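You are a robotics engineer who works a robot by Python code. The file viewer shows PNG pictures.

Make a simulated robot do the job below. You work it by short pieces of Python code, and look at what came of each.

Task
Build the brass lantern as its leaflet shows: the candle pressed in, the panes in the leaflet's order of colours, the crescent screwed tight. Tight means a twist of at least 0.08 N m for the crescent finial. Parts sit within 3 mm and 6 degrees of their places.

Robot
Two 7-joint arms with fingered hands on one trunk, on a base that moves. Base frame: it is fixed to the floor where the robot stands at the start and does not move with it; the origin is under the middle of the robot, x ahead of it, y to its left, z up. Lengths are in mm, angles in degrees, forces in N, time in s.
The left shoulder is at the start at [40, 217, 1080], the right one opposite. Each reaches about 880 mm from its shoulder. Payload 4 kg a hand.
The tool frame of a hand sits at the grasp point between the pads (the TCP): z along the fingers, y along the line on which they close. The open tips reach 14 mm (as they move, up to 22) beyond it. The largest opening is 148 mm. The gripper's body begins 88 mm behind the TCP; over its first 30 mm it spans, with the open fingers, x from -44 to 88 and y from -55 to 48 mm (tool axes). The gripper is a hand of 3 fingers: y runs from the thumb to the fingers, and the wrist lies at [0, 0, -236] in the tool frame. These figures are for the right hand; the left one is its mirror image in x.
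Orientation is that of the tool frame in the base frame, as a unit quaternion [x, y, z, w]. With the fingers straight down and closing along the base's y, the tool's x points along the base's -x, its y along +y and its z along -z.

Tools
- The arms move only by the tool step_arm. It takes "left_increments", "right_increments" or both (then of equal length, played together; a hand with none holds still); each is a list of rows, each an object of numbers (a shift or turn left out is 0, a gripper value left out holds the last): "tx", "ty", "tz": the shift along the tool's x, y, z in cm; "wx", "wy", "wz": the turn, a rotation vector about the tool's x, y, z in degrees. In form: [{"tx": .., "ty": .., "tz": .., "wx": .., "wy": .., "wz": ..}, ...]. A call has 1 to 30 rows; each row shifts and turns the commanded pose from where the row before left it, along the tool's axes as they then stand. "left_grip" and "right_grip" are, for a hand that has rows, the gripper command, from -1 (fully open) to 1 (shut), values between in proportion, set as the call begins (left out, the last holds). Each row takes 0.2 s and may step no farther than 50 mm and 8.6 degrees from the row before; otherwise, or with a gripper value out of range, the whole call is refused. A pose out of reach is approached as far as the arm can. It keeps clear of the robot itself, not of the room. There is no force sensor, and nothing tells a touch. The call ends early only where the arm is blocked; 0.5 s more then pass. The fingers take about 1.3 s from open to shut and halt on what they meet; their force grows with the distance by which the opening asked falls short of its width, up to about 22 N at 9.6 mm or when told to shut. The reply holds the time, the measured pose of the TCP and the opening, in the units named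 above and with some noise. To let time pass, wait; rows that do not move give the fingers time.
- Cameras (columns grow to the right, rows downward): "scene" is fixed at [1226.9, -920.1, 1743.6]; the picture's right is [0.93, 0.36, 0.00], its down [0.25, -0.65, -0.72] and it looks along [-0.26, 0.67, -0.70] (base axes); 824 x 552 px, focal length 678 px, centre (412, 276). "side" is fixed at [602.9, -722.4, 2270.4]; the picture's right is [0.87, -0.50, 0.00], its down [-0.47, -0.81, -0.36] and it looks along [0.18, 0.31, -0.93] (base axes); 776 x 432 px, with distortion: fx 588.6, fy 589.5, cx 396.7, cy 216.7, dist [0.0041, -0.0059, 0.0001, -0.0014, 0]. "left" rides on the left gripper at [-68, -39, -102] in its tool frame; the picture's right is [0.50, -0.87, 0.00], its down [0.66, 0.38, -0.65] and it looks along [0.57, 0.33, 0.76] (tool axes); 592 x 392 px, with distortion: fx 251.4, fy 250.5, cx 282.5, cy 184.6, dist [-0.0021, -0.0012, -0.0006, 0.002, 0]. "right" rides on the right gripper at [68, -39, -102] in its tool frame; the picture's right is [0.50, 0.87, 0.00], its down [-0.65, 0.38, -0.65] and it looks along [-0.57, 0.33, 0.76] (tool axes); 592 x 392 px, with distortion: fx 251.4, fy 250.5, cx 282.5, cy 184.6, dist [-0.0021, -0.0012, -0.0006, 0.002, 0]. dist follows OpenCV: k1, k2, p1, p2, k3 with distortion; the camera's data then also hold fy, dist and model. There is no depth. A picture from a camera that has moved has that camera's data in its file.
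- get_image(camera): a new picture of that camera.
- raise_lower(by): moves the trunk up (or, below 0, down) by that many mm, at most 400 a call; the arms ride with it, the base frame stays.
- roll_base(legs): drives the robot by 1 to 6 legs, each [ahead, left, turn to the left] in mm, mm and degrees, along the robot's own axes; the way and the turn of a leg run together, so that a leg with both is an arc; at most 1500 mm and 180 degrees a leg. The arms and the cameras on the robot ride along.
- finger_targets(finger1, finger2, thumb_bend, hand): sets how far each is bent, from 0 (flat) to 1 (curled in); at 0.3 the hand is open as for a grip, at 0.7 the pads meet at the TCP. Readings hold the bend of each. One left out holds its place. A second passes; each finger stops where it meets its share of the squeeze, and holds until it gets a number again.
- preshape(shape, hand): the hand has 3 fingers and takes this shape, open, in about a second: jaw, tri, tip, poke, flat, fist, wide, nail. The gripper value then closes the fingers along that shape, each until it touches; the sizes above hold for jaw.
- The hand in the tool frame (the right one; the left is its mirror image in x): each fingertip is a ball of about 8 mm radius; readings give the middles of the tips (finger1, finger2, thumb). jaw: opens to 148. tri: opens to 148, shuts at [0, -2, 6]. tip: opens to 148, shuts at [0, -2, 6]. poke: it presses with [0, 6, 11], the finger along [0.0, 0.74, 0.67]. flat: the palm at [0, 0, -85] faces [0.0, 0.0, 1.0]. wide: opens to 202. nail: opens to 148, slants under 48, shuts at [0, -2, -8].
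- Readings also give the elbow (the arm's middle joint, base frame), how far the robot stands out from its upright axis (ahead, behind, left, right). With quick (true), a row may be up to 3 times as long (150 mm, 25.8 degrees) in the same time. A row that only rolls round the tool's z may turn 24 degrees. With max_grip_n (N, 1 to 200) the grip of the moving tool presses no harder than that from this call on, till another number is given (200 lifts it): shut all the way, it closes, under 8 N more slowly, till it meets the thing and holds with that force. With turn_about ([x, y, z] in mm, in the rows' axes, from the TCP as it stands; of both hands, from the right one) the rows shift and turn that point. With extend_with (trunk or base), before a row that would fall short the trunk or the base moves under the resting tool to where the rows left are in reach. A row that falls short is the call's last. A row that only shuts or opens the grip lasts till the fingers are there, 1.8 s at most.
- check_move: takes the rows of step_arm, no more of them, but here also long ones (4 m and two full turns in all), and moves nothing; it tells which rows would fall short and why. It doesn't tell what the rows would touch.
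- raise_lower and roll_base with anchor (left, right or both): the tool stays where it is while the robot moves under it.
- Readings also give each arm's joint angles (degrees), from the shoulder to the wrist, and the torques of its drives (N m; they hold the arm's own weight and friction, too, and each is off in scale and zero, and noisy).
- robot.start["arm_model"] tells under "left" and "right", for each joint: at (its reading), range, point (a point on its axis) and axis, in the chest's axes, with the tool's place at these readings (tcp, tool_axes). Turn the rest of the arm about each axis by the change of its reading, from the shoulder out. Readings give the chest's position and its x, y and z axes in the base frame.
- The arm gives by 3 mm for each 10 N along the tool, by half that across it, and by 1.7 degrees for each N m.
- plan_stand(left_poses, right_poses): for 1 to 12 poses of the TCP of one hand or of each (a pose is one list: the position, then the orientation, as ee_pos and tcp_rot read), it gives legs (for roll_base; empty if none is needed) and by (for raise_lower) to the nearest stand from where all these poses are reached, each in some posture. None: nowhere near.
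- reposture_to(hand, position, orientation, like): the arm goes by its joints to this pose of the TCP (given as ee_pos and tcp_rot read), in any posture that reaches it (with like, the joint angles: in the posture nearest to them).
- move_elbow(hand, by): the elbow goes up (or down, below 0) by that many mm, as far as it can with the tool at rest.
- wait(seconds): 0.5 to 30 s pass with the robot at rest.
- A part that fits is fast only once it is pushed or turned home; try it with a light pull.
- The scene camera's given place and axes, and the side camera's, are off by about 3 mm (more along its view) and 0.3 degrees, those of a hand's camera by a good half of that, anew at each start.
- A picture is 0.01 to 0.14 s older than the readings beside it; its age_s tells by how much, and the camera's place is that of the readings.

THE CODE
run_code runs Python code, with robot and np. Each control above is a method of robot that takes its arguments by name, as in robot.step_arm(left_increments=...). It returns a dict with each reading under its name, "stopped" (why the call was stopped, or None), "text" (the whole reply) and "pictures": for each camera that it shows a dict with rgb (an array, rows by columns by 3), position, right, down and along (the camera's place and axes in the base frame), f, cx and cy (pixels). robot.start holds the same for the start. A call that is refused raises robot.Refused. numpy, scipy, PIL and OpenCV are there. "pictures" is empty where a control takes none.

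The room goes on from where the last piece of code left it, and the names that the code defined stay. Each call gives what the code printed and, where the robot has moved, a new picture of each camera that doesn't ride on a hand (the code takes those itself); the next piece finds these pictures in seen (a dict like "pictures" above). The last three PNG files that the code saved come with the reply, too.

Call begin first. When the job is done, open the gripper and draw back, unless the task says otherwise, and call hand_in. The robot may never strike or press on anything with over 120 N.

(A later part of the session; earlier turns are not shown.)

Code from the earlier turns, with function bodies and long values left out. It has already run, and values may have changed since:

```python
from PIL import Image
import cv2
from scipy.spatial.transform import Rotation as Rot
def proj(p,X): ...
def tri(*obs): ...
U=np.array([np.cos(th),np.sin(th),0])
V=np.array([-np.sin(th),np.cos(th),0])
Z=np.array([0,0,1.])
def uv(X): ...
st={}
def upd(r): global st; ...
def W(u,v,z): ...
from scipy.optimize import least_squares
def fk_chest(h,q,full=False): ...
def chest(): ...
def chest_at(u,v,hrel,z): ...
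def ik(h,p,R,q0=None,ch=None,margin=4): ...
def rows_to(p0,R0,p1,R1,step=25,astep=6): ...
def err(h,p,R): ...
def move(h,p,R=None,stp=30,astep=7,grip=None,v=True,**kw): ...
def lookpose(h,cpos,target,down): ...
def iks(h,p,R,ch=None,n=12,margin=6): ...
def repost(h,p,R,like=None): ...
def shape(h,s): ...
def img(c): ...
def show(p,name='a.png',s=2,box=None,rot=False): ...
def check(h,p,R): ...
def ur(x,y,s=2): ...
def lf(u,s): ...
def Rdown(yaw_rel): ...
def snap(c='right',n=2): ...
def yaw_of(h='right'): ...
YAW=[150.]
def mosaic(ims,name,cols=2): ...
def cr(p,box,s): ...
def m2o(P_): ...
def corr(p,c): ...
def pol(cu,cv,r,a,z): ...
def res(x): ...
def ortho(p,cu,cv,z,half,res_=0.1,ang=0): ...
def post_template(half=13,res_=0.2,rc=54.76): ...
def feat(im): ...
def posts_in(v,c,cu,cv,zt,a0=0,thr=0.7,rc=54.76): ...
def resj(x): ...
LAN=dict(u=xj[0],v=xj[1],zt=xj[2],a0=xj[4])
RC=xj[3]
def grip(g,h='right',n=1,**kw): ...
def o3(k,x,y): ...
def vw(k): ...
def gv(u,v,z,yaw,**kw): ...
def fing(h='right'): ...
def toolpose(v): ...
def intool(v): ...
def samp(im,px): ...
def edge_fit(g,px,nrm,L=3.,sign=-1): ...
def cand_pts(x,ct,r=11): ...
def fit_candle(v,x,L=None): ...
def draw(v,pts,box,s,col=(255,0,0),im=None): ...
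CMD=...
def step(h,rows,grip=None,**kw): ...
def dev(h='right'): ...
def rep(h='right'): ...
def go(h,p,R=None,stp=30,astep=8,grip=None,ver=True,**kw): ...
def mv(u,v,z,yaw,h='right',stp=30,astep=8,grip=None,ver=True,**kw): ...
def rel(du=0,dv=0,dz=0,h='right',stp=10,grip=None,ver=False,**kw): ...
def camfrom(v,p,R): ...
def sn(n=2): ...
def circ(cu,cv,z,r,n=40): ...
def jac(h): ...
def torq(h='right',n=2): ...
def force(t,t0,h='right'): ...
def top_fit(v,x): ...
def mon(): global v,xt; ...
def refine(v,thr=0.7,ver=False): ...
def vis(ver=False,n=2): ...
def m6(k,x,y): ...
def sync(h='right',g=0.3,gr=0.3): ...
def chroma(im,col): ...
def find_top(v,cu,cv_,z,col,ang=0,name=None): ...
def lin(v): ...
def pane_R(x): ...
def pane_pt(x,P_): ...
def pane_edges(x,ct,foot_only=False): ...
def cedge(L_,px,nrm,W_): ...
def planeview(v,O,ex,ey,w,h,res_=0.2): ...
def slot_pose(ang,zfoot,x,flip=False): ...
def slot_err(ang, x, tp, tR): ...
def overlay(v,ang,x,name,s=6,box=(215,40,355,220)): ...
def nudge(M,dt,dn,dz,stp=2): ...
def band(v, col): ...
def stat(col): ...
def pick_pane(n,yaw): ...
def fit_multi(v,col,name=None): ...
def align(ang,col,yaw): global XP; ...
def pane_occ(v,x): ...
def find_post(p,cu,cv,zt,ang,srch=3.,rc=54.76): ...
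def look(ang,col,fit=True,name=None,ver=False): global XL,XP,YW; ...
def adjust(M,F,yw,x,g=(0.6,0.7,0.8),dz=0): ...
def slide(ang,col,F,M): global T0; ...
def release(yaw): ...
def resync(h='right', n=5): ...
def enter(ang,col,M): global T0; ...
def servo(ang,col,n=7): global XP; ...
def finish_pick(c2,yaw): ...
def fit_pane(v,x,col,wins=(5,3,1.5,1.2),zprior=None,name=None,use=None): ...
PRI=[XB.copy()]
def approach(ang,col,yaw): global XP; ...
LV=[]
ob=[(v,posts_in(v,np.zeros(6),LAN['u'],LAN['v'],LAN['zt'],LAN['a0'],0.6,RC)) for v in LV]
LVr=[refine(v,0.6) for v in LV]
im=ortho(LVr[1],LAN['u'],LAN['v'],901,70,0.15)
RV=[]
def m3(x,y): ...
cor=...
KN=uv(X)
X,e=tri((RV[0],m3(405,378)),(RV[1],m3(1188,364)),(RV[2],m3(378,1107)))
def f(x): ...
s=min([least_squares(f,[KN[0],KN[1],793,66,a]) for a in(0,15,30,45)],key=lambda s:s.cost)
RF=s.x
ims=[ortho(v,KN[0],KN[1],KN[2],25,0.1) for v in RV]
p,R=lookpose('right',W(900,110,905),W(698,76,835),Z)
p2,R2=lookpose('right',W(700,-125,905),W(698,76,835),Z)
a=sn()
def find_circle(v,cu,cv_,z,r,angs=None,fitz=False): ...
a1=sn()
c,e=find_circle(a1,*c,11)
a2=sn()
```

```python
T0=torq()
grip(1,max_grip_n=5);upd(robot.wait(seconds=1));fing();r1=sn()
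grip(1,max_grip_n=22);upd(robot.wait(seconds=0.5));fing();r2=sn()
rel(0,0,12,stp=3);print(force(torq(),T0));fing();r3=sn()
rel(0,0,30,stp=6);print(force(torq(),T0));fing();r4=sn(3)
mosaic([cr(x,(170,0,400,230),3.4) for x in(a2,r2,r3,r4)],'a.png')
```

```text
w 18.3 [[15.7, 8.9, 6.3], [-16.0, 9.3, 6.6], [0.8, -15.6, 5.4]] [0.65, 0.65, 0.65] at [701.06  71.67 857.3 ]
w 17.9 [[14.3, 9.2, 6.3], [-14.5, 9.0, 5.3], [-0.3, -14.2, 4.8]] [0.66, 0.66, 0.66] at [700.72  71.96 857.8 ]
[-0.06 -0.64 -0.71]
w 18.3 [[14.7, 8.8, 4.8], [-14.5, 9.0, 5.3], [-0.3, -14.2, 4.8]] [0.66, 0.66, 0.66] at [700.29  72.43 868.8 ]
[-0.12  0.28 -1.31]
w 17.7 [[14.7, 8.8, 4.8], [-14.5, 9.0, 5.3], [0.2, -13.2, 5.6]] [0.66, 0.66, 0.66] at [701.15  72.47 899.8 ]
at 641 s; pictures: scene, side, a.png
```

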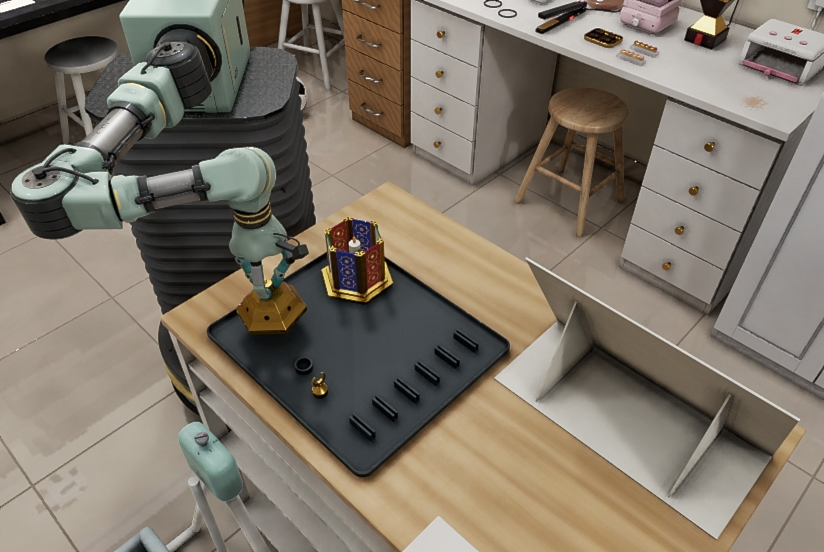

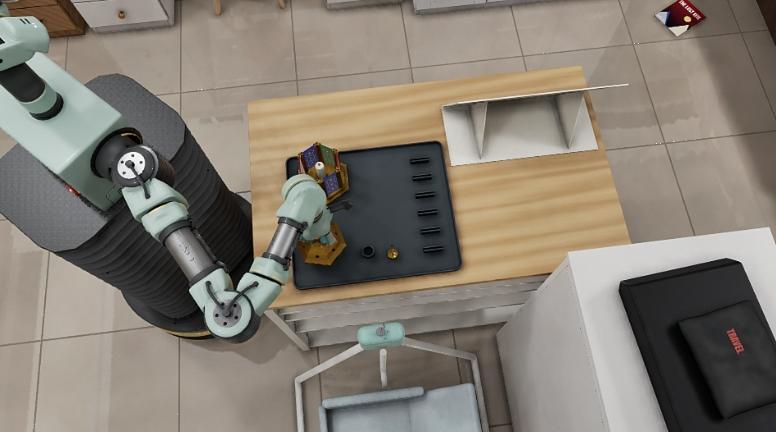

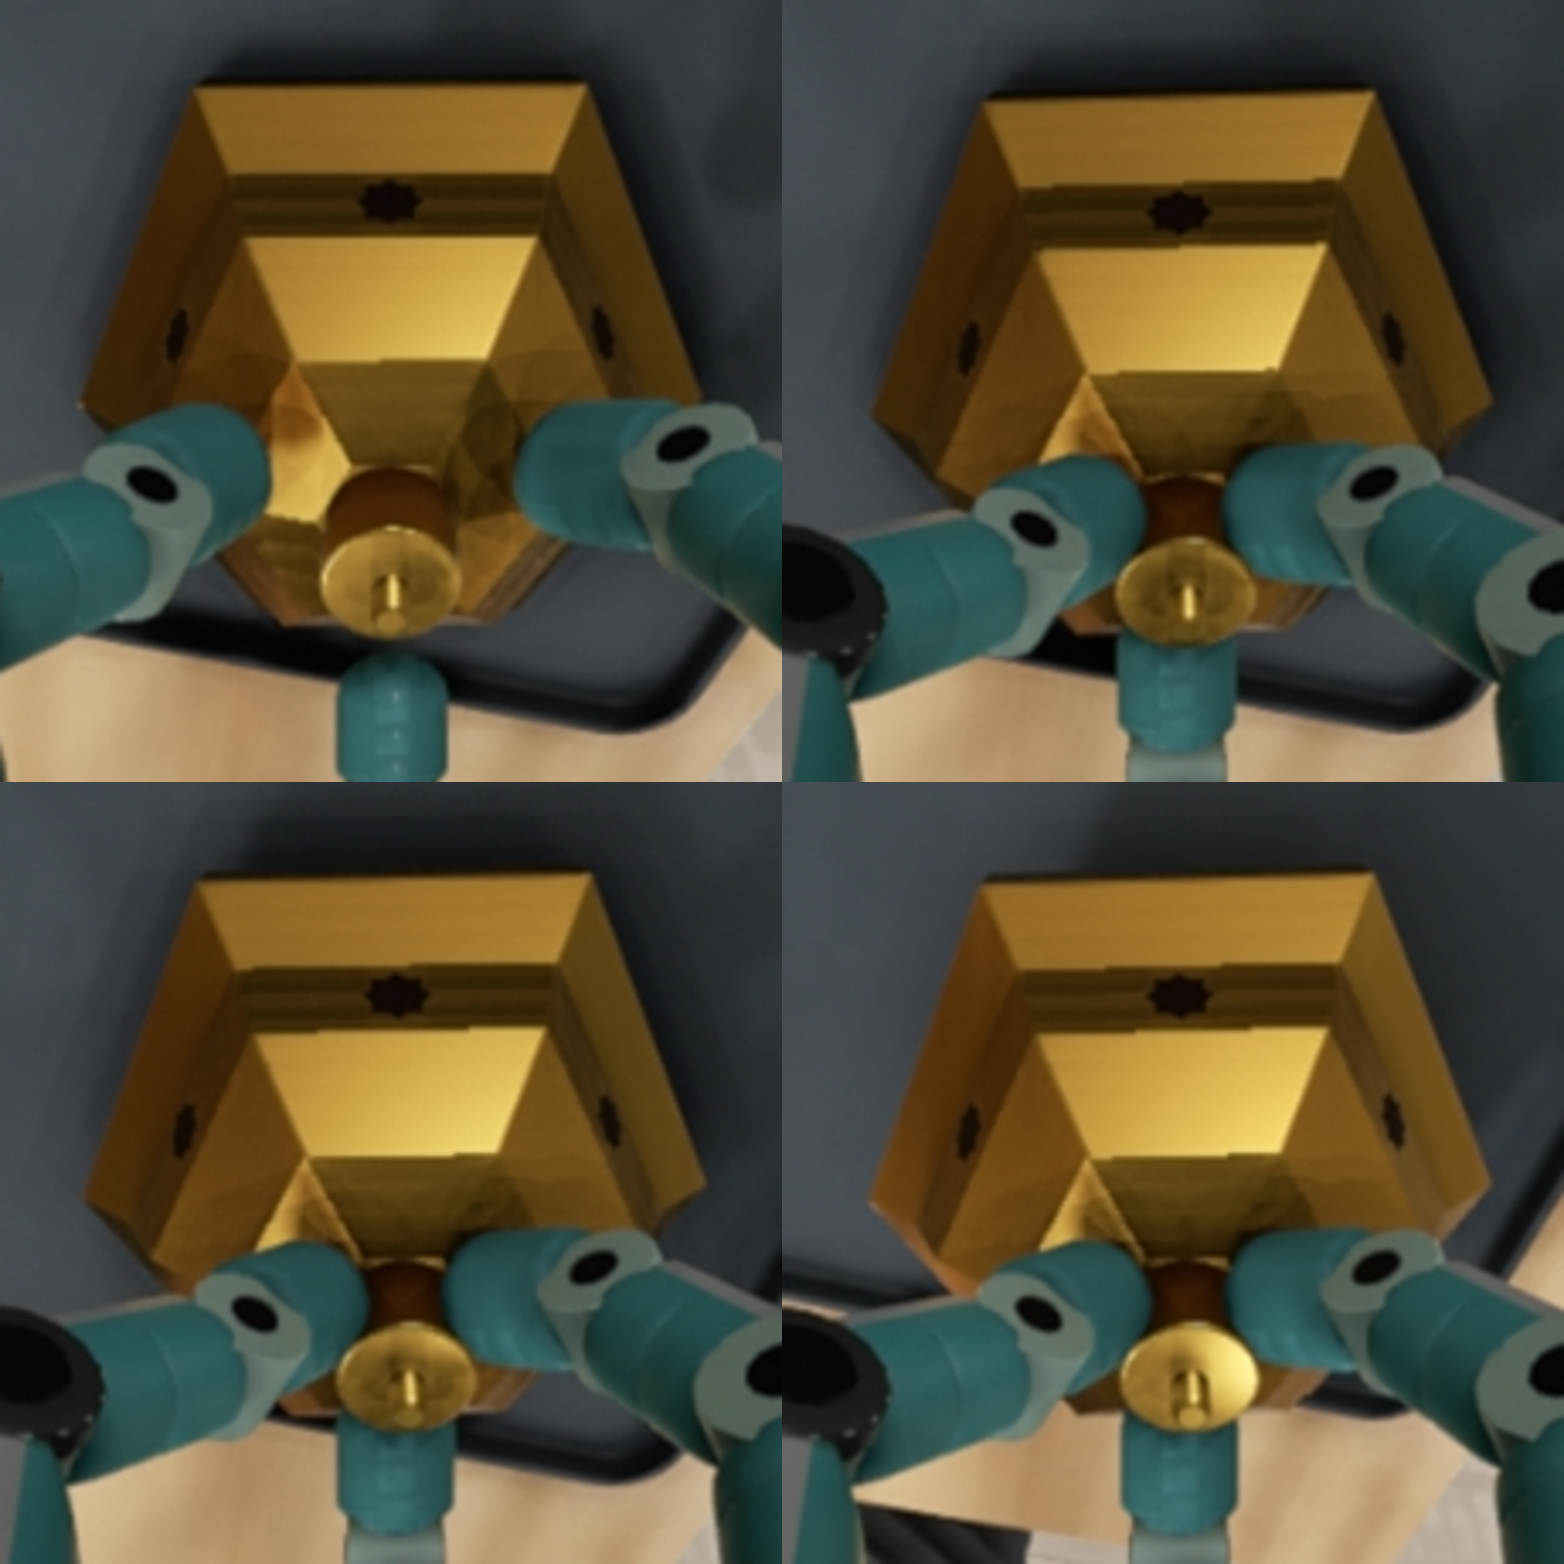

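```python
def m4(x,y):return np.array([170+(x%782)/3.4,(y%782)/3.4])
# roof frame: origin at the eave's centre, z up, vertices at 30+60k
def roof_R(x):return Rot.from_rotvec(np.radians(x[3:6])).as_matrix()
def hexv(r,z,k):a=np.radians(30+60*k);return np.array([r*np.cos(a),r*np.sin(a),z])
Rw=np.array([pol(0,0,1,RF[4]-30,0),pol(0,0,1,RF[4]+60,0),Z]).T
def f(y):
    O=W(y[0],y[1],RF[2]);Ry=Rot.from_rotvec(np.radians(y[2])*Z).as_matrix()@Rw
    return np.concatenate([proj(a2,O+Ry@hexv(65,0,k))[0]-m4(*p_) for k,p_ in[(0,(195,86)),(-1,(587,84)),(1,(80,405))]]+[proj(a2,O+Z*63)[0]-m4(391,583)])
s=least_squares(f,[700.5,72.2,0]);print(s.x,s.fun);O2=W(s.x[0],s.x[1],RF[2]);R2=Rot.from_rotvec(np.radians(s.x[2])*Z).as_matrix()@Rw
rings=[(65.,0.)]
for pa,pb in[((235,174),(553,173)),((243,237),(539,236)),((297,362),(489,360))]:
    s=least_squares(lambda y:np.r_[proj(a2,O2+R2@hexv(y[0],y[1],0))[0]-m4(*pa),proj(a2,O2+R2@hexv(y[0],y[1],-1))[0]-m4(*pb)],[50,15]);rings.append(tuple(s.x));print(s.x,s.fun)
def roof_model():
    E=[]
    def seg(a,b,n,t0=.1,t1=.9):
        for t in np.linspace(t0,t1,n):E.append((a*(1-t)+b*t,(b-a)/np.linalg.norm(b-a)))
    for r,z in rings:seg(hexv(r,z,0),hexv(r,z,-1),10)
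    seg(hexv(65,0,0),hexv(65,0,1),14);seg(hexv(65,0,-1),hexv(65,0,-2),14)
    for i in(0,2):
        for k in(0,-1):seg(hexv(*rings[i],k),hexv(*rings[i+1],k),5,.2,.8)
    for a_ in np.r_[np.linspace(-60,60,9),np.linspace(150,210,5)]:a_=np.radians(a_);E.append((np.array([11*np.cos(a_),11*np.sin(a_),63]),np.array([-np.sin(a_),np.cos(a_),0])))
    return np.array([e[0] for e in E]),np.array([e[1] for e in E])
RM=roof_model()
def roof_px(cam,O,R):
    o=proj(cam,O+RM[0]@R.T);d=proj(cam,O+(RM[0]+0.5*RM[1])@R.T)-o;d/=np.linalg.norm(d,axis=1)[:,None];return o,np.c_[-d[:,1],d[:,0]]
def fit_roof(v,O,R,cam=None,wins=(5,3,1.5,1.2),name=None):
    cam=cam or intool(v);L_=lin(v)**0.7
    for W_ in wins:
        o,n=roof_px(cam,O,R);e,w=cedge(L_,o,n,W_)
        s=least_squares(lambda y:((roof_px(cam,O+y[:3],Rot.from_rotvec(np.radians(y[3:])).as_matrix()@R)[0]-e)*n).sum(1),np.zeros(6),loss='soft_l1',f_scale=0.25)
        O=O+s.x[:3];R=Rot.from_rotvec(np.radians(s.x[3:])).as_matrix()@R
    if name:
        box=(180,10,400,210);im=draw(v,e,box,5,(0,255,0));im=draw(v,roof_px(cam,O,R)[0],box,5,im=im);Image.fromarray(im).save(name)
    return O,R,np.median(abs(s.fun))
tp,tR=toolpose(a2);Ot,Rt=tR.T@(O2-tp),tR.T@R2
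Oa,Ra,e=fit_roof(a2,Ot,Rt,wins=(2,1.2));print('on tray',Oa,Ot,np.degrees(Rot.from_matrix(Ra@Rt.T).as_rotvec()),e)
for v in(r2,r3,r4):
    Ob,Rb,e=fit_roof(v,Ot+[-.5,1.5,0],Rt,name='a.png');print('held',Ob,np.degrees(Rot.from_matrix(Rb@Ra.T).as_rotvec()),e)
```

```text
[700.81  72.31   0.27] [-0.12  0.36 -0.25 -0.27  0.08 -0.93  0.29  0.64]
[52.43 10.73] [-1.06  0.32 -1.02 -0.29]
[46.11 25.71] [-0.04  0.24 -0.04 -0.24]
[29.67 39.53] [-0.55 -0.07 -0.53  0.08]
on tray [ 0.33 -1.06 61.37] [ 0.4  -0.91 61.96] [-0.   -0.18  0.2 ] 0.2653909604369994
held [ 0.07  1.2  60.68] [ 0.1  -0.05 -0.88] 0.23174810240628152
held [-0.02  0.4  60.63] [ 1.37  0.09 -0.43] 0.23366674324289738
held [ 0.09  0.99 61.11] [ 1.12  0.26 -0.87] 0.25313571621308284
at 641 s; pictures: a.png
```

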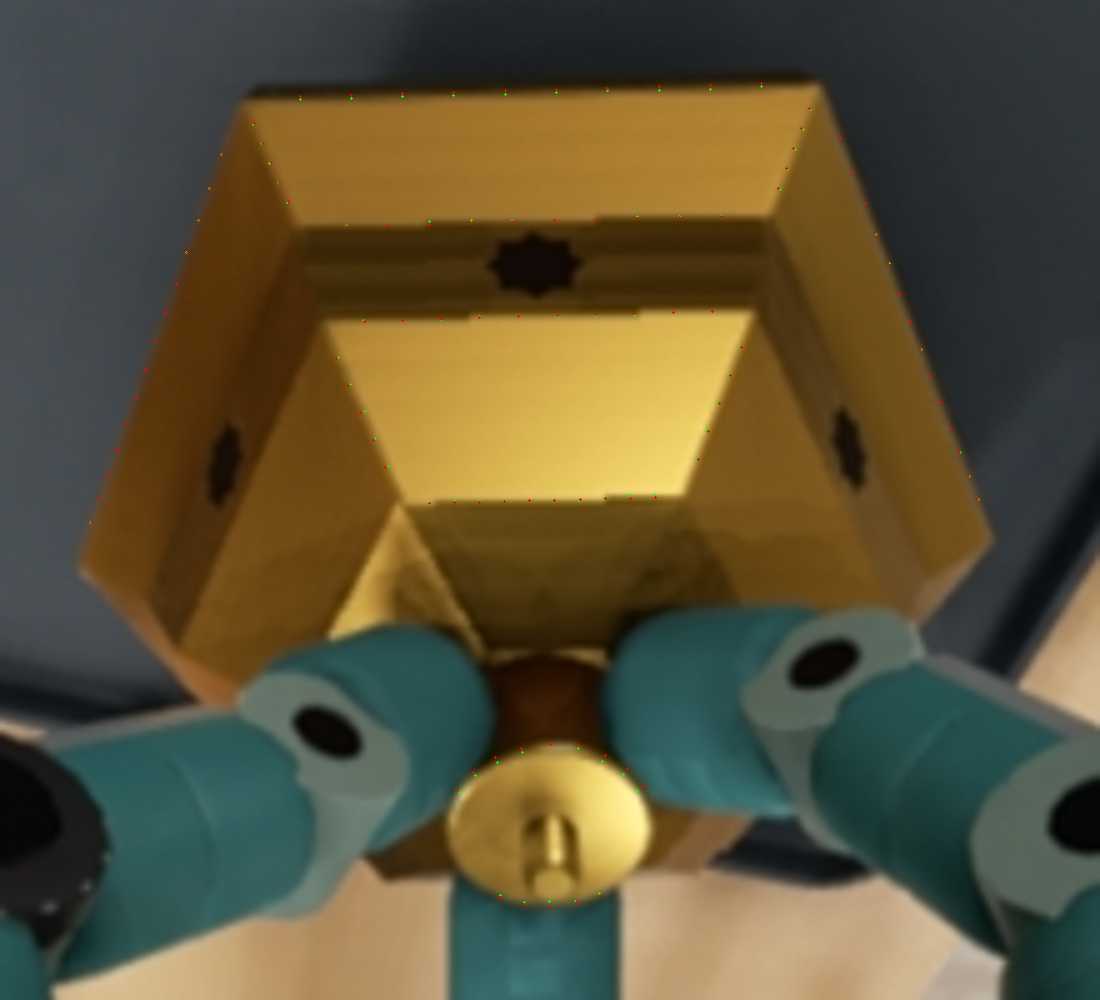

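```python
def fit_roof2(v,O,R,wins=(2,1.5,1.2)):
    cam=intool(v);L_=lin(v)**0.7;O0,R0=O.copy(),R.copy();y=np.zeros(6)
    P_=lambda y:roof_px(cam,O0+y[:3],Rot.from_rotvec(np.radians(y[3:])).as_matrix()@R0)
    for W_ in wins:
        o,n=P_(y);e,w=cedge(L_,o,n,W_)
        y=least_squares(lambda y:np.r_[((P_(y)[0]-e)*n).sum(1),np.repeat(y[3:5]*0.35,12),np.repeat(y[2]*0.2,8)],y,loss='soft_l1',f_scale=0.25).x
    return y
ya=fit_roof2(a2,Ot,Rt);print(ya)
Rh=Rot.from_rotvec(np.radians([0,0,-0.9])).as_matrix()@Rt;Oh=Ot+np.array([-0.3,2.1,-0.3])
for v in(r2,r3,r4):y=fit_roof2(v,Oh,Rh);print(y-ya)
y=y-ya;Oh=Oh+y[:3];Rh=Rot.from_rotvec(np.radians(y[3:])).as_matrix()@Rh;print(Oh)
def roof_pose(zeave,du=0,dv=0):
    Rw_=np.array([pol(0,0,1,LAN['a0'],0),pol(0,0,1,LAN['a0']+90,0),Z]).T;R=Rw_@Rh.T
    return W(LAN['u']+du,LAN['v']+dv,zeave)-R@Oh,R
rel(0,0,105,stp=15)
p,R=roof_pose(935,-25,-125);go('right',p,R,stp=15,astep=4);YAW[0]=240;sync()
v,tp,tR=vis(True,3);print('vis-cmd',uv(tp-CMD['right'][0]));show(v,'a.png',2)
print(fit_roof2(v,Oh,Rh)-ya)
```

```text
[-0.05 -0.16 -0.35  0.04 -0.03  0.21]
[ 0.03  0.16 -0.35  0.08 -0.02  0.02]
[-0.12 -0.61 -0.98  0.85 -0.08  0.48]
[-0.02 -0.01 -0.41  0.71  0.07  0.04]
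[ 0.08  1.18 61.25]
r cmd [691.89 143.1  996.23] dev [-0.67  0.51  0.17] [-0.22 -0.25  0.07] q [  95.   98.  -75.  131. -127.  134.  -28.] elb z 1155.6 w 17.9
posts [90, 150, 210, 270] res [0.14 0.11 0.12 0.06] corr [-0.34  0.06 -0.23  0.13  0.05 -0.21]
vis-cmd [0.36 0.25 0.01]
[ 0.02 -0.11  0.53  0.29  0.23  0.05]
at 645 s; pictures: scene, side, a.png
```

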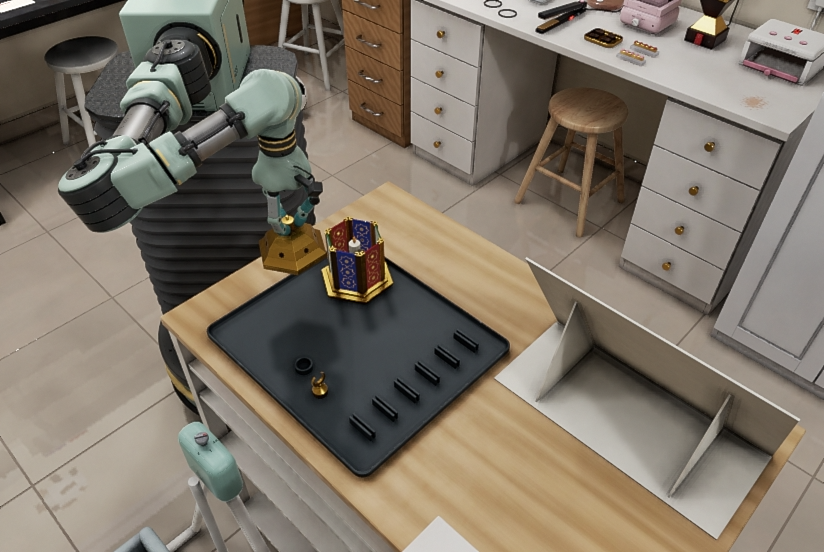

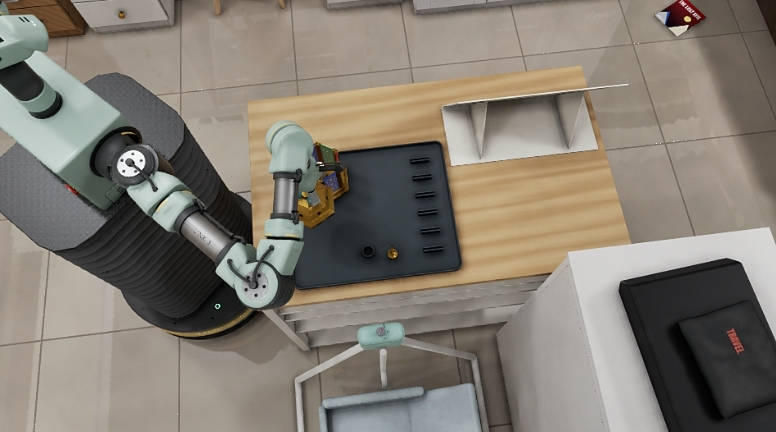

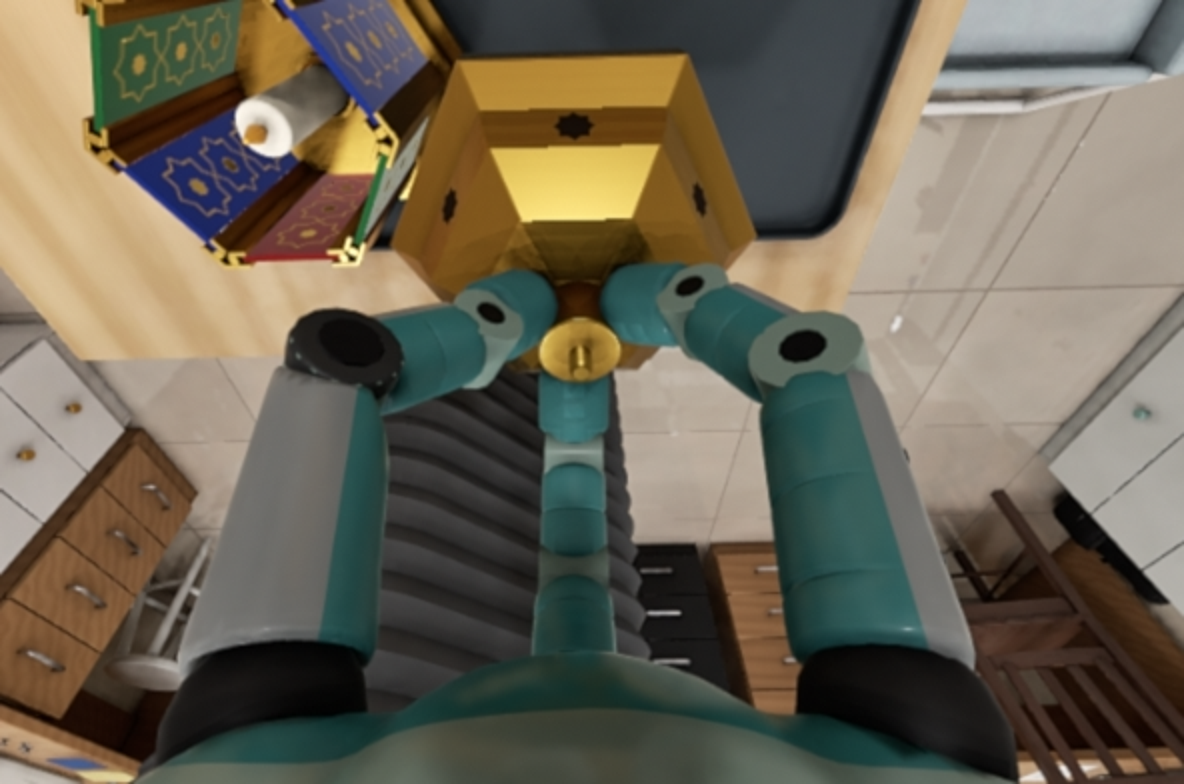

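```python
CMD['right'][0]=CMD['right'][0]+0.6*(tp-CMD['right'][0])
p,R=roof_pose(930);go('right',p,R,stp=12)
p,R=roof_pose(918);go('right',p,R,stp=4);upd(robot.wait(seconds=0.5));v=sn(3)
def lan_lines(v,im,box,s,col=(0,255,255)):
    def line(pts):cv2.polylines(im,[((proj(v,pts)-box[:2])*s).round().astype(np.int32)],False,col,1)
    P_=lambda r,a,z:pol(LAN['u'],LAN['v'],r,a+LAN['a0'],z)
    line([P_(65,a,800.5) for a in(-90,-30,30,90)]);line([P_(76,a,793) for a in(-90,-30,30,90)])
    for a in(-30,30):line([P_(59.8,a,800.5),P_(59.8,a,902)])
    for sg in(-1,1):
        Q=lambda z:P_(51.8,0,z)+sg*17.3*pol(0,0,1,90+LAN['a0'],0);line([Q(800.5),Q(902)])
    return im
box=np.array((190,0,380,80));im=lan_lines(v,np.array(cr(v,box,7)),box,7)
im2=lan_lines(LVr[1],np.array(cr(LVr[1],box,7)),box,7)
mosaic([Image.fromarray(im),Image.fromarray(im2)],'a.png',1)
mosaic([cr(snap('scene',3),(305,175,405,315),6),cr(snap('side',3),(280,115,370,215),7)],'b.png')
```

```text
r cmd [716.89 268.1  991.23] dev [1.09 0.67 0.37] [-0.22 -0.25  0.07] q [  92.   76.  -77.  123. -128.  129.  -12.] elb z 1163.9 w 17.9
r cmd [716.89 268.1  979.23] dev [ 0.77 -0.12  0.17] [-0.22 -0.25  0.07] q [  90.   77.  -77.  123. -128.  127.  -11.] elb z 1158.8 w 17.9
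at 650 s; pictures: scene, side, a.png, b.png
```

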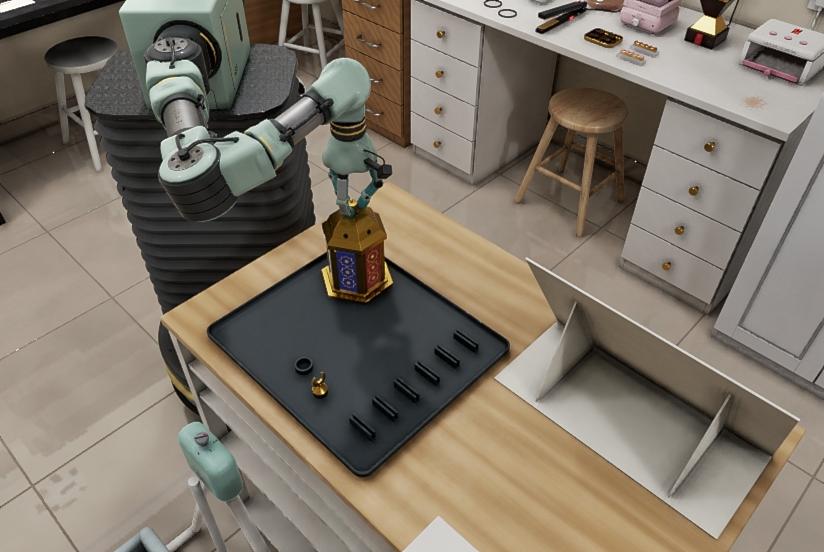

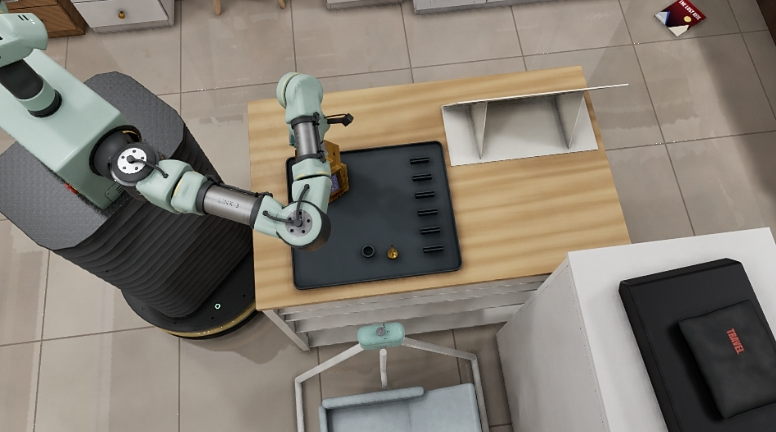

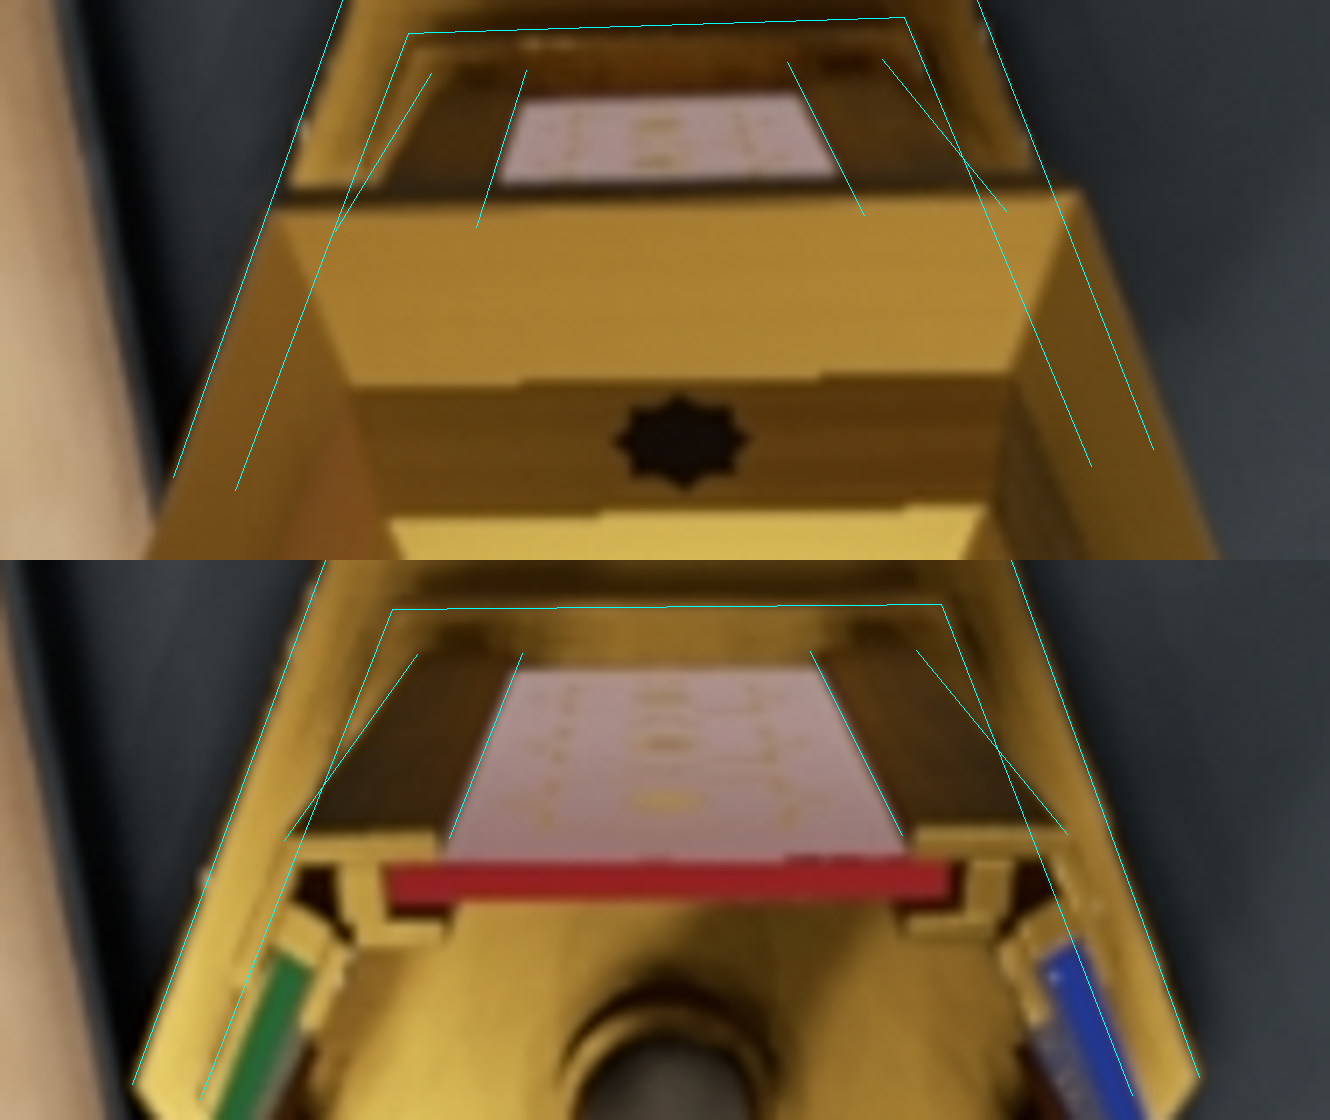

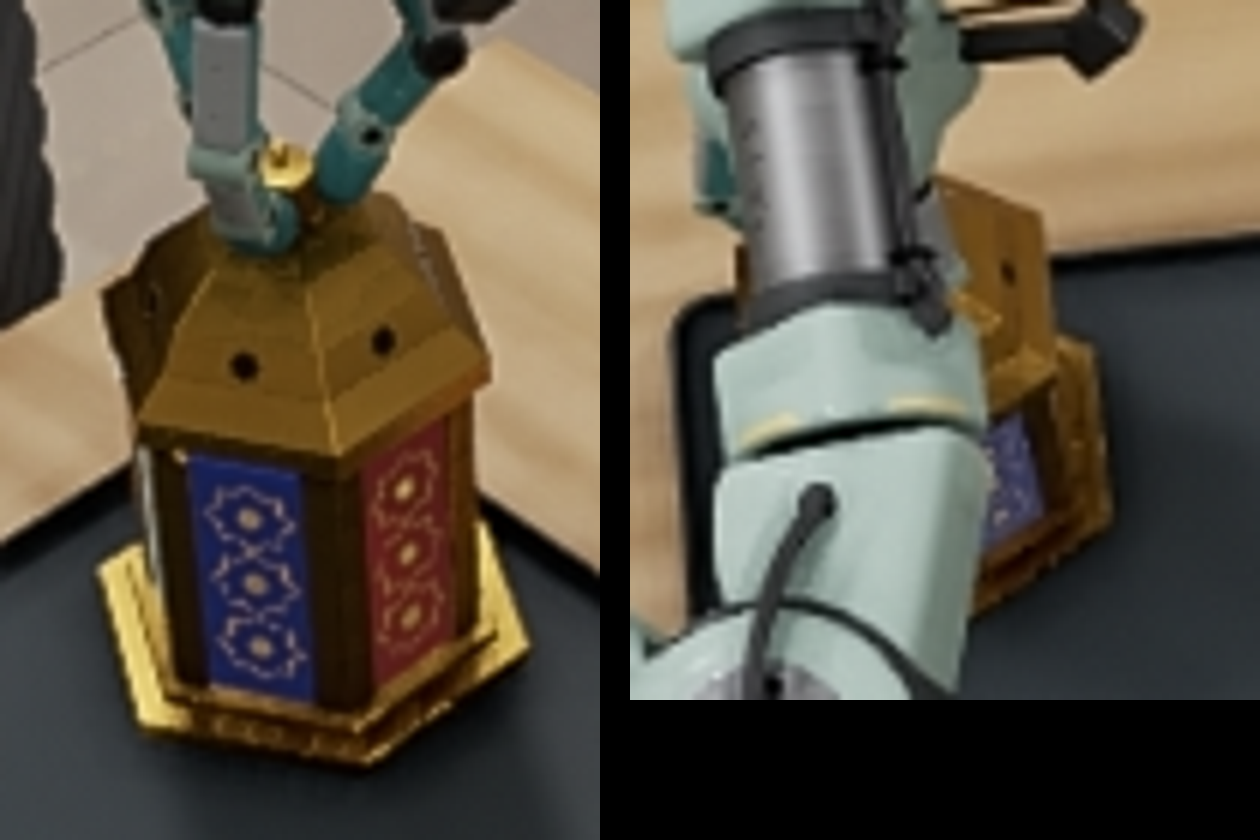

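```python
def base_model():
    E=[];a0=LAN['a0'];n=pol(0,0,1,a0,0);t=pol(0,0,1,a0+90,0);C=W(LAN['u'],LAN['v'],0)
    def seg(a,b,k,m,t0=.1,t1=.9):
        for s_ in np.linspace(t0,t1,m):E.append((a*(1-s_)+b*s_,(b-a)/np.linalg.norm(b-a),k))
    seg(C+49.5*n-17*t+800.5*Z,C+49.5*n+17*t+800.5*Z,0,12)
    for k,sg in((1,-1),(2,1)):seg(C+51.8*n+sg*17.3*t+800.5*Z,C+51.8*n+sg*17.3*t+902*Z,k,8,.25,.6)
    for k,sg in((3,-1),(4,1)):seg(C+pol(0,0,76,a0+sg*30,793),C+pol(0,0,76,a0+sg*90,793),k,8,.15,.42)
    return [np.array(x) for x in zip(*E)]
def base_meas(v,bias=None,name=None):
    Pm,Dm,K=base_model();L_=lin(v)**0.7;d=np.zeros(3)
    def px(d):
        o=proj(v,Pm+d);q=proj(v,Pm+d+0.5*Dm)-o;q/=np.linalg.norm(q,axis=1)[:,None];return o,np.c_[-q[:,1],q[:,0]]
    if bias is None:
        o,n=px(d);e,w=cedge(L_,o,n,2);r=((e-o)*n).sum(1);return np.array([np.median(r[K==k]) for k in range(5)])
    for W_ in(3,1.5):
        o,n=px(d);e,w=cedge(L_,o+n*bias[K][:,None],n,W_)
        s=least_squares(lambda y:((e-px(np.r_[y,0])[0])*n).sum(1)-bias[K],d[:2],loss='soft_l1',f_scale=0.25);d=np.r_[s.x,0]
    return uv(d),np.array([np.median(s.fun[K==k]) for k in range(5)])
BB=base_meas(LVr[1]);print(BB)
sync(g=0,gr=0.8)
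def roof_off():
    upd(robot.wait(seconds=0.5));v=sn(3);d,r=base_meas(v,BB);y=fit_roof2(v,Oh,Rh)-ya
    p,R=CMD['right'];rim=uv(p+R@(Oh+Rh@np.array([0,0,-10.])))-d-[LAN['u'],LAN['v'],0]
    Rw_=R@Rh;print('rim off',rim,'res',r,'roof in hand',y,'tilt',np.degrees(uv(Rw_[:,2])[:2]),'yaw',round(np.degrees(np.arctan2(Rw_[:,0]@V,Rw_[:,0]@U))-LAN['a0'],2),'dev',*dev());return rim,v
rim,v=roof_off()
p,R=roof_pose(916);go('right',p,R,stp=2,ver=False);rim,v=roof_off()
rel(-rim[0]*0.8,-rim[1]*0.8,-1);rim,v=roof_off()
```

```text
[ 0.54  0.12  0.06  0.12 -0.22]
rim off [  1.46   0.6  908.  ] res [ 0.    0.05  0.1  -0.16 -0.24] roof in hand [ 0.13  0.76  0.72 -0.    0.17 -0.35] tilt [-0.2   0.17] yaw 0.05 dev [ 0.81 -0.21  0.17] [ 0.07 -0.06  0.01]
rim off [  0.35   1.87 906.  ] res [-0.02  0.1   0.15 -0.29 -0.29] roof in hand [ 0.12  0.48  0.62  0.19  0.17 -0.43] tilt [-0. -0.] yaw 0.0 dev [1.14 0.8  0.47] [0.27 0.17 0.06]
rim off [  0.07   0.93 905.  ] res [ 0.01  0.16  0.18 -0.26 -0.26] roof in hand [ 0.12  0.48  0.61  0.18  0.17 -0.43] tilt [-0. -0.] yaw 0.0 dev [0.31 1.6  1.17] [0.26 0.06 0.06]
at 653 s; pictures: scene, side
```

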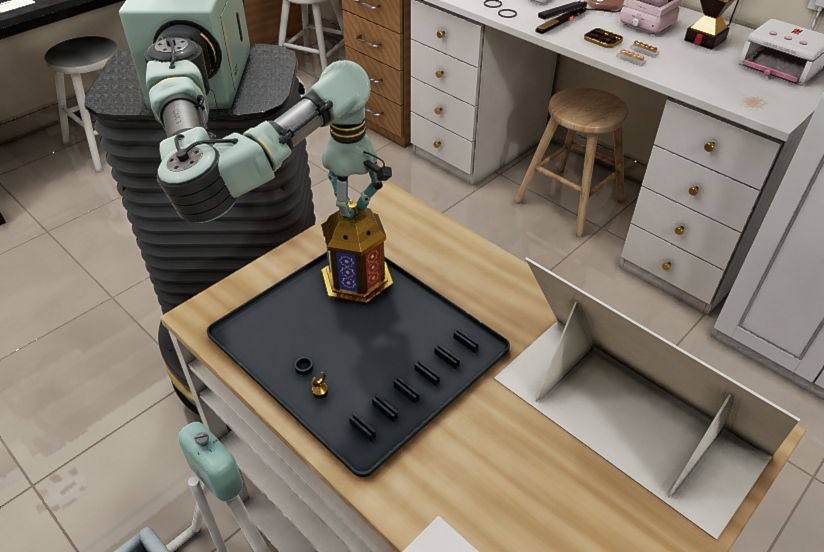

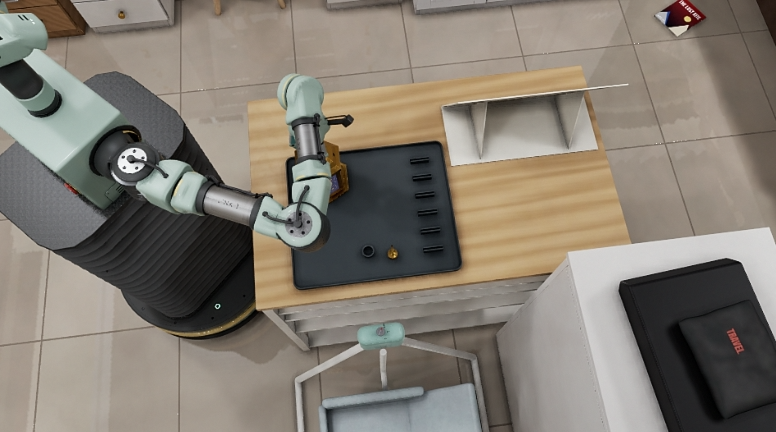

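```python
T0=torq(n=3)
def rstat():
    t=torq();F_=force(t,T0);v=sn(2);y=fit_roof2(v,Oh,Rh)-ya;p,R=CMD['right']
    print('rim z cmd',round((p+R@Oh)[2]-10,1),'F',F_,'dev',*dev(),'in hand',y,'w',st['right_width']);return F_,v
rel(0,-0.2,0)
for k in range(7):
    rel(0,0,-1.7,stp=1);F_,v=rstat()
    if F_[2]>2.5:break
mosaic([cr(snap('scene',3),(305,175,405,315),6),cr(v,(170,0,400,230),3.6)],'a.png')
```

```text
rim z cmd 903.3 F [ 0.29 -0.4  -0.12] dev [-0.97  0.71  1.07] [0.26 0.06 0.06] in hand [0.18 0.54 0.6  0.   0.35 0.25] w 17.3
rim z cmd 901.6 F [ 0.14  0.1  -0.14] dev [0.28 0.59 0.87] [0.26 0.06 0.06] in hand [ 0.15  0.58  0.63 -0.04  0.32  0.24] w 17.3
rim z cmd 899.9 F [ 0.05  0.58 -0.3 ] dev [ 0.44 -0.54  0.57] [ 0.37 -0.07  0.06] in hand [ 0.17  0.1   0.54  0.28  0.33 -0.1 ] w 17.3
rim z cmd 898.2 F [ 0.21  0.55 -0.31] dev [-0.95 -1.35  0.77] [ 0.37 -0.07  0.06] in hand [ 0.17  0.28  0.52  0.17  0.26 -0.07] w 17.3
rim z cmd 896.5 F [0.18 0.28 0.07] dev [ 0.16 -0.65  1.27] [0.26 0.06 0.06] in hand [ 0.13  0.25  0.54  0.14  0.24 -0.14] w 17.4
rim z cmd 894.8 F [-0.01  0.62 -0.42] dev [0.41 0.54 1.27] [0.26 0.06 0.06] in hand [ 0.23  0.43  0.52 -0.    0.24 -0.23] w 17.0
rim z cmd 893.1 F [1.15 2.77 2.46] dev [-1.24  0.59  1.47] [ 0.37 -0.07  0.06] in hand [ 0.48  0.24  0.44  0.02  0.46 -0.04] w 16.9
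at 670 s; pictures: scene, side, a.png
```

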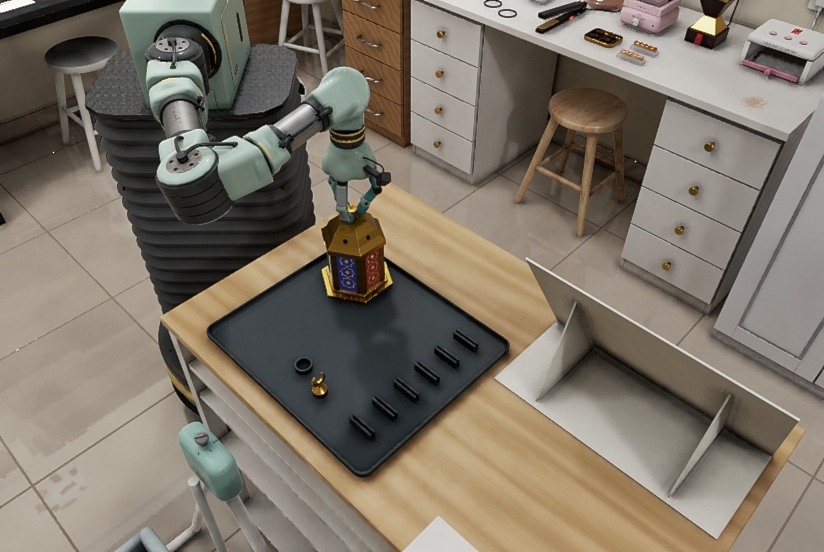

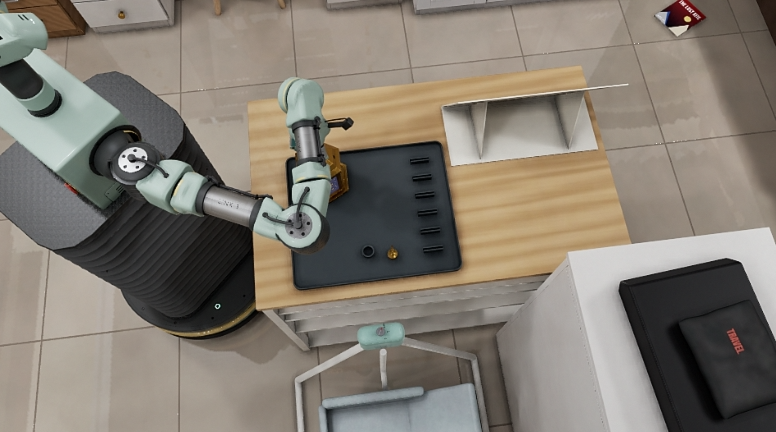

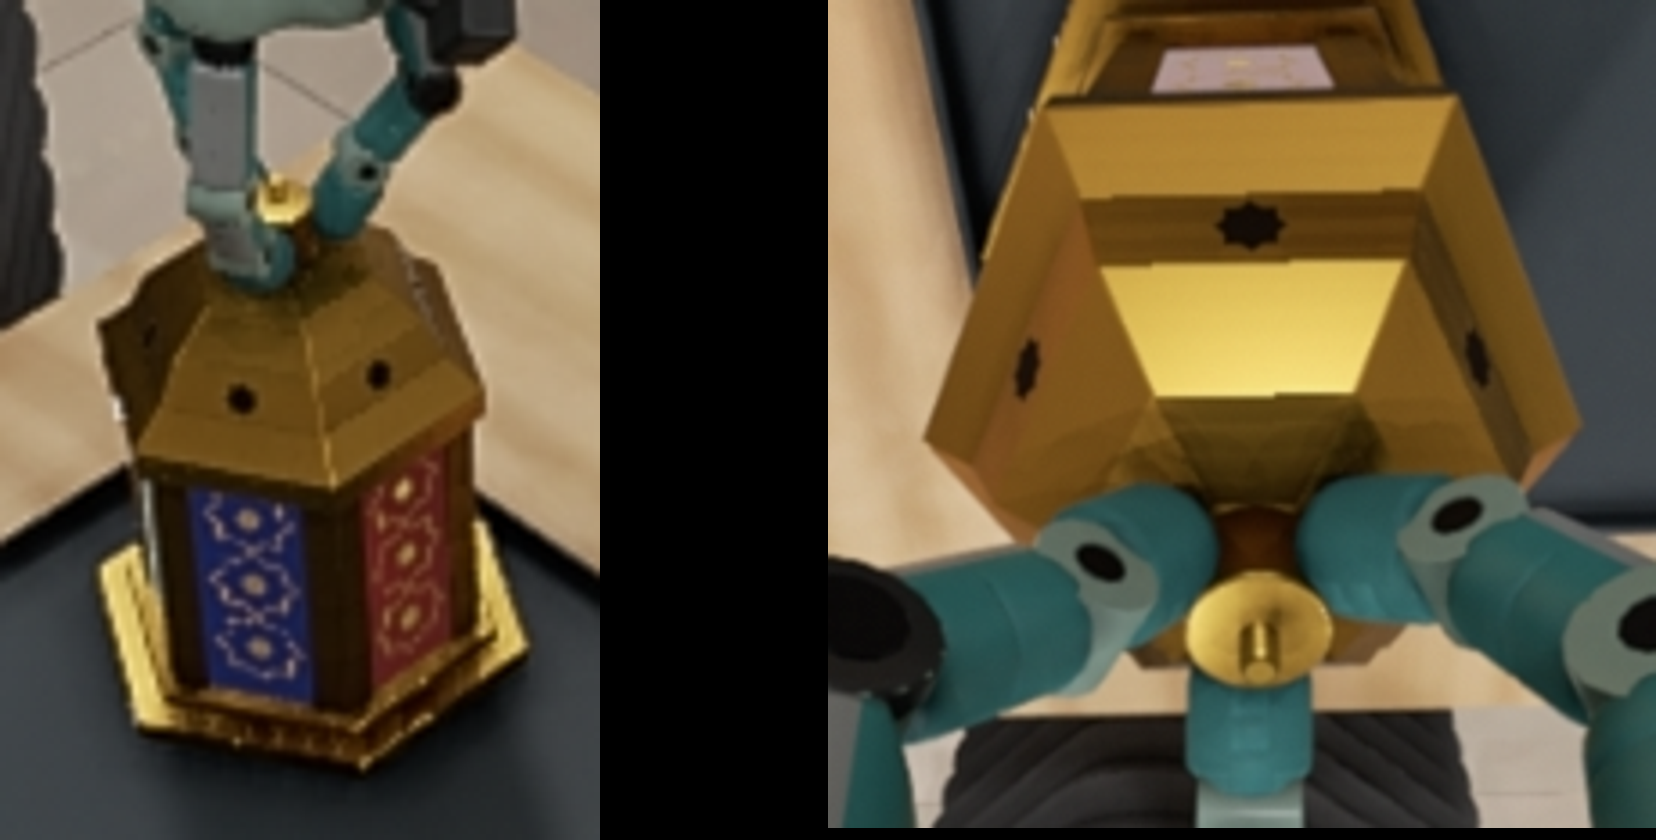

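```python
def rstat():
    t=torq();F_=force(t,T0);v=sn(2);y=fit_roof2(v,Oh,Rh)-ya;p,R=CMD['right']
    # depth from the picture: the pane's dots and the base edges against the fixed eave
    print('rim z cmd',round((p+R@Oh)[2]-10,1),'F',F_,'dev',*dev(),'in hand',y,'w',st['right_width']);return F_,v
SC=[snap('scene',4)]
for k in range(4):
    rel(0,0,-1.3,stp=1);F_,v=rstat();SC.append(snap('scene',4))
    if F_[2]>11:break
def shift(a,b,box):
    A=cv2.cvtColor(a['rgb'],cv2.COLOR_RGB2GRAY).astype(np.float32);B=cv2.cvtColor(b['rgb'],cv2.COLOR_RGB2GRAY).astype(np.float32)
    x0,y0,x1,y1=box;T=A[y0:y1,x0:x1];w=np.array([[1,0,x0],[0,1,y0]],np.float32)
    cc,w=cv2.findTransformECC(T,B,w,cv2.MOTION_TRANSLATION,(3,100,1e-5),None,1);return np.array([w[0,2]-x0,w[1,2]-y0])
for s_ in SC[1:]:print('roof px',shift(SC[0],s_,(335,228,380,248)),'body px',shift(SC[0],s_,(335,262,385,300)))
```

```text
rim z cmd 891.8 F [0.67 1.63 4.58] dev [-1.15  0.63  2.47] [ 0.37 -0.07  0.06] in hand [ 0.45  0.39  0.37 -0.03  0.44 -0.04] w 17.0
rim z cmd 890.5 F [0.44 1.01 6.75] dev [-1.19  0.72  3.67] [ 0.37 -0.07  0.06] in hand [ 0.42  0.45  0.21 -0.08  0.48 -0.05] w 17.0
rim z cmd 889.2 F [1.85 1.74 9.2 ] dev [-0.45  0.28  5.87] [ 0.37 -0.07  0.17] in hand [ 0.46  0.47  0.14 -0.1   0.47 -0.05] w 17.3
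rim z cmd 887.9 F [ 0.97  0.41 11.1 ] dev [-0.27  0.36  7.07] [ 0.37 -0.07  0.06] in hand [ 0.46  0.53  0.04 -0.    0.55 -0.07] w 17.3
roof px [-0.04  0.09] body px [-0.05  0.01]
roof px [-0.03  0.07] body px [-0.03  0.02]
roof px [-0.09  0.05] body px [-0.04  0.03]
roof px [-0.05  0.04] body px [-0.05  0.02]
at 679 s; pictures: scene, side
```

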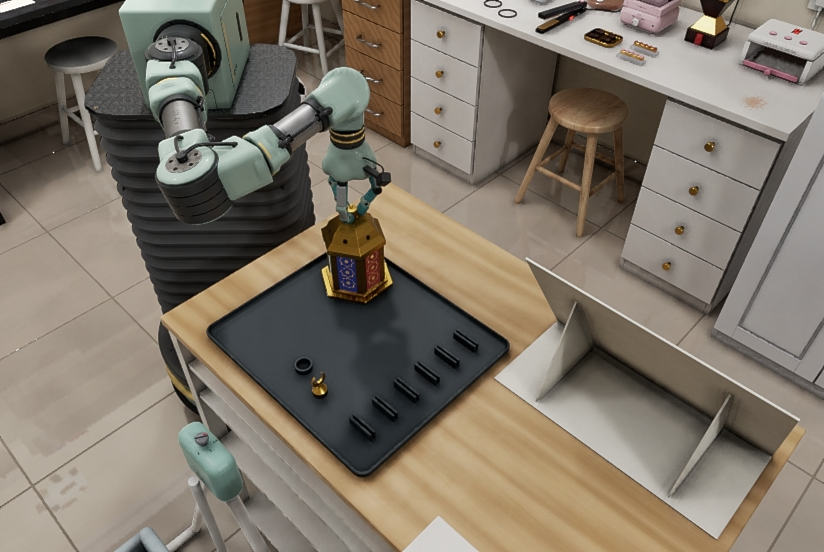

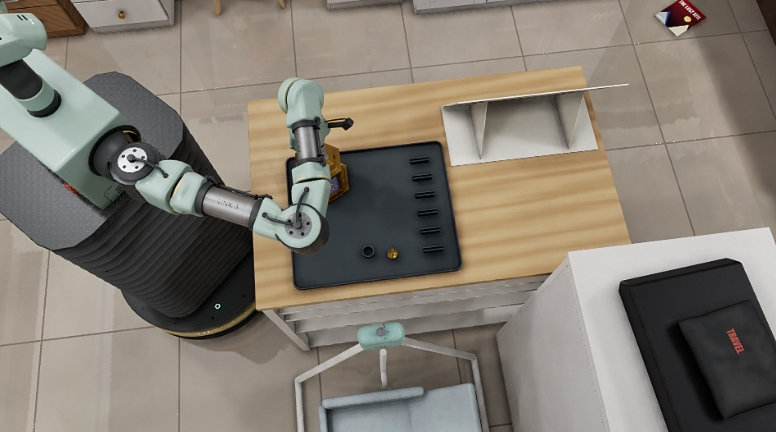

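```python
for dz in(6,1.2,1.2):
    rel(0,0,dz,stp=1.5);F_,v=rstat();s_=snap('scene',4);print('   roof px',shift(SC[0],s_,(335,228,380,248)),'body px',shift(SC[0],s_,(335,262,385,300)))
    if F_[2]<-4:break
```

```text
rim z cmd 893.9 F [0.07 0.51 0.51] dev [0.16 0.11 1.67] [ 0.26 -0.06  0.17] in hand [ 0.45  0.39  0.46  0.01  0.47 -0.06] w 17.4
   roof px [0.05 0.19] body px [-0.02  0.01]
rim z cmd 895.1 F [0.16 0.94 0.19] dev [-1.61  0.44 -0.23] [ 0.37 -0.07  0.17] in hand [ 0.44 -0.22  0.36  0.33  0.47 -0.24] w 17.4
   roof px [-0.12 -0.27] body px [-0.04  0.02]
rim z cmd 896.3 F [ 0.    0.74 -0.12] dev [-0.56 -0.75  0.47] [ 0.26 -0.06  0.17] in hand [ 0.49  0.11  0.45  0.13  0.51 -0.41] w 17.4
   roof px [-0.09 -0.75] body px [-0.25  0.04]
at 685 s; pictures: scene, side
```

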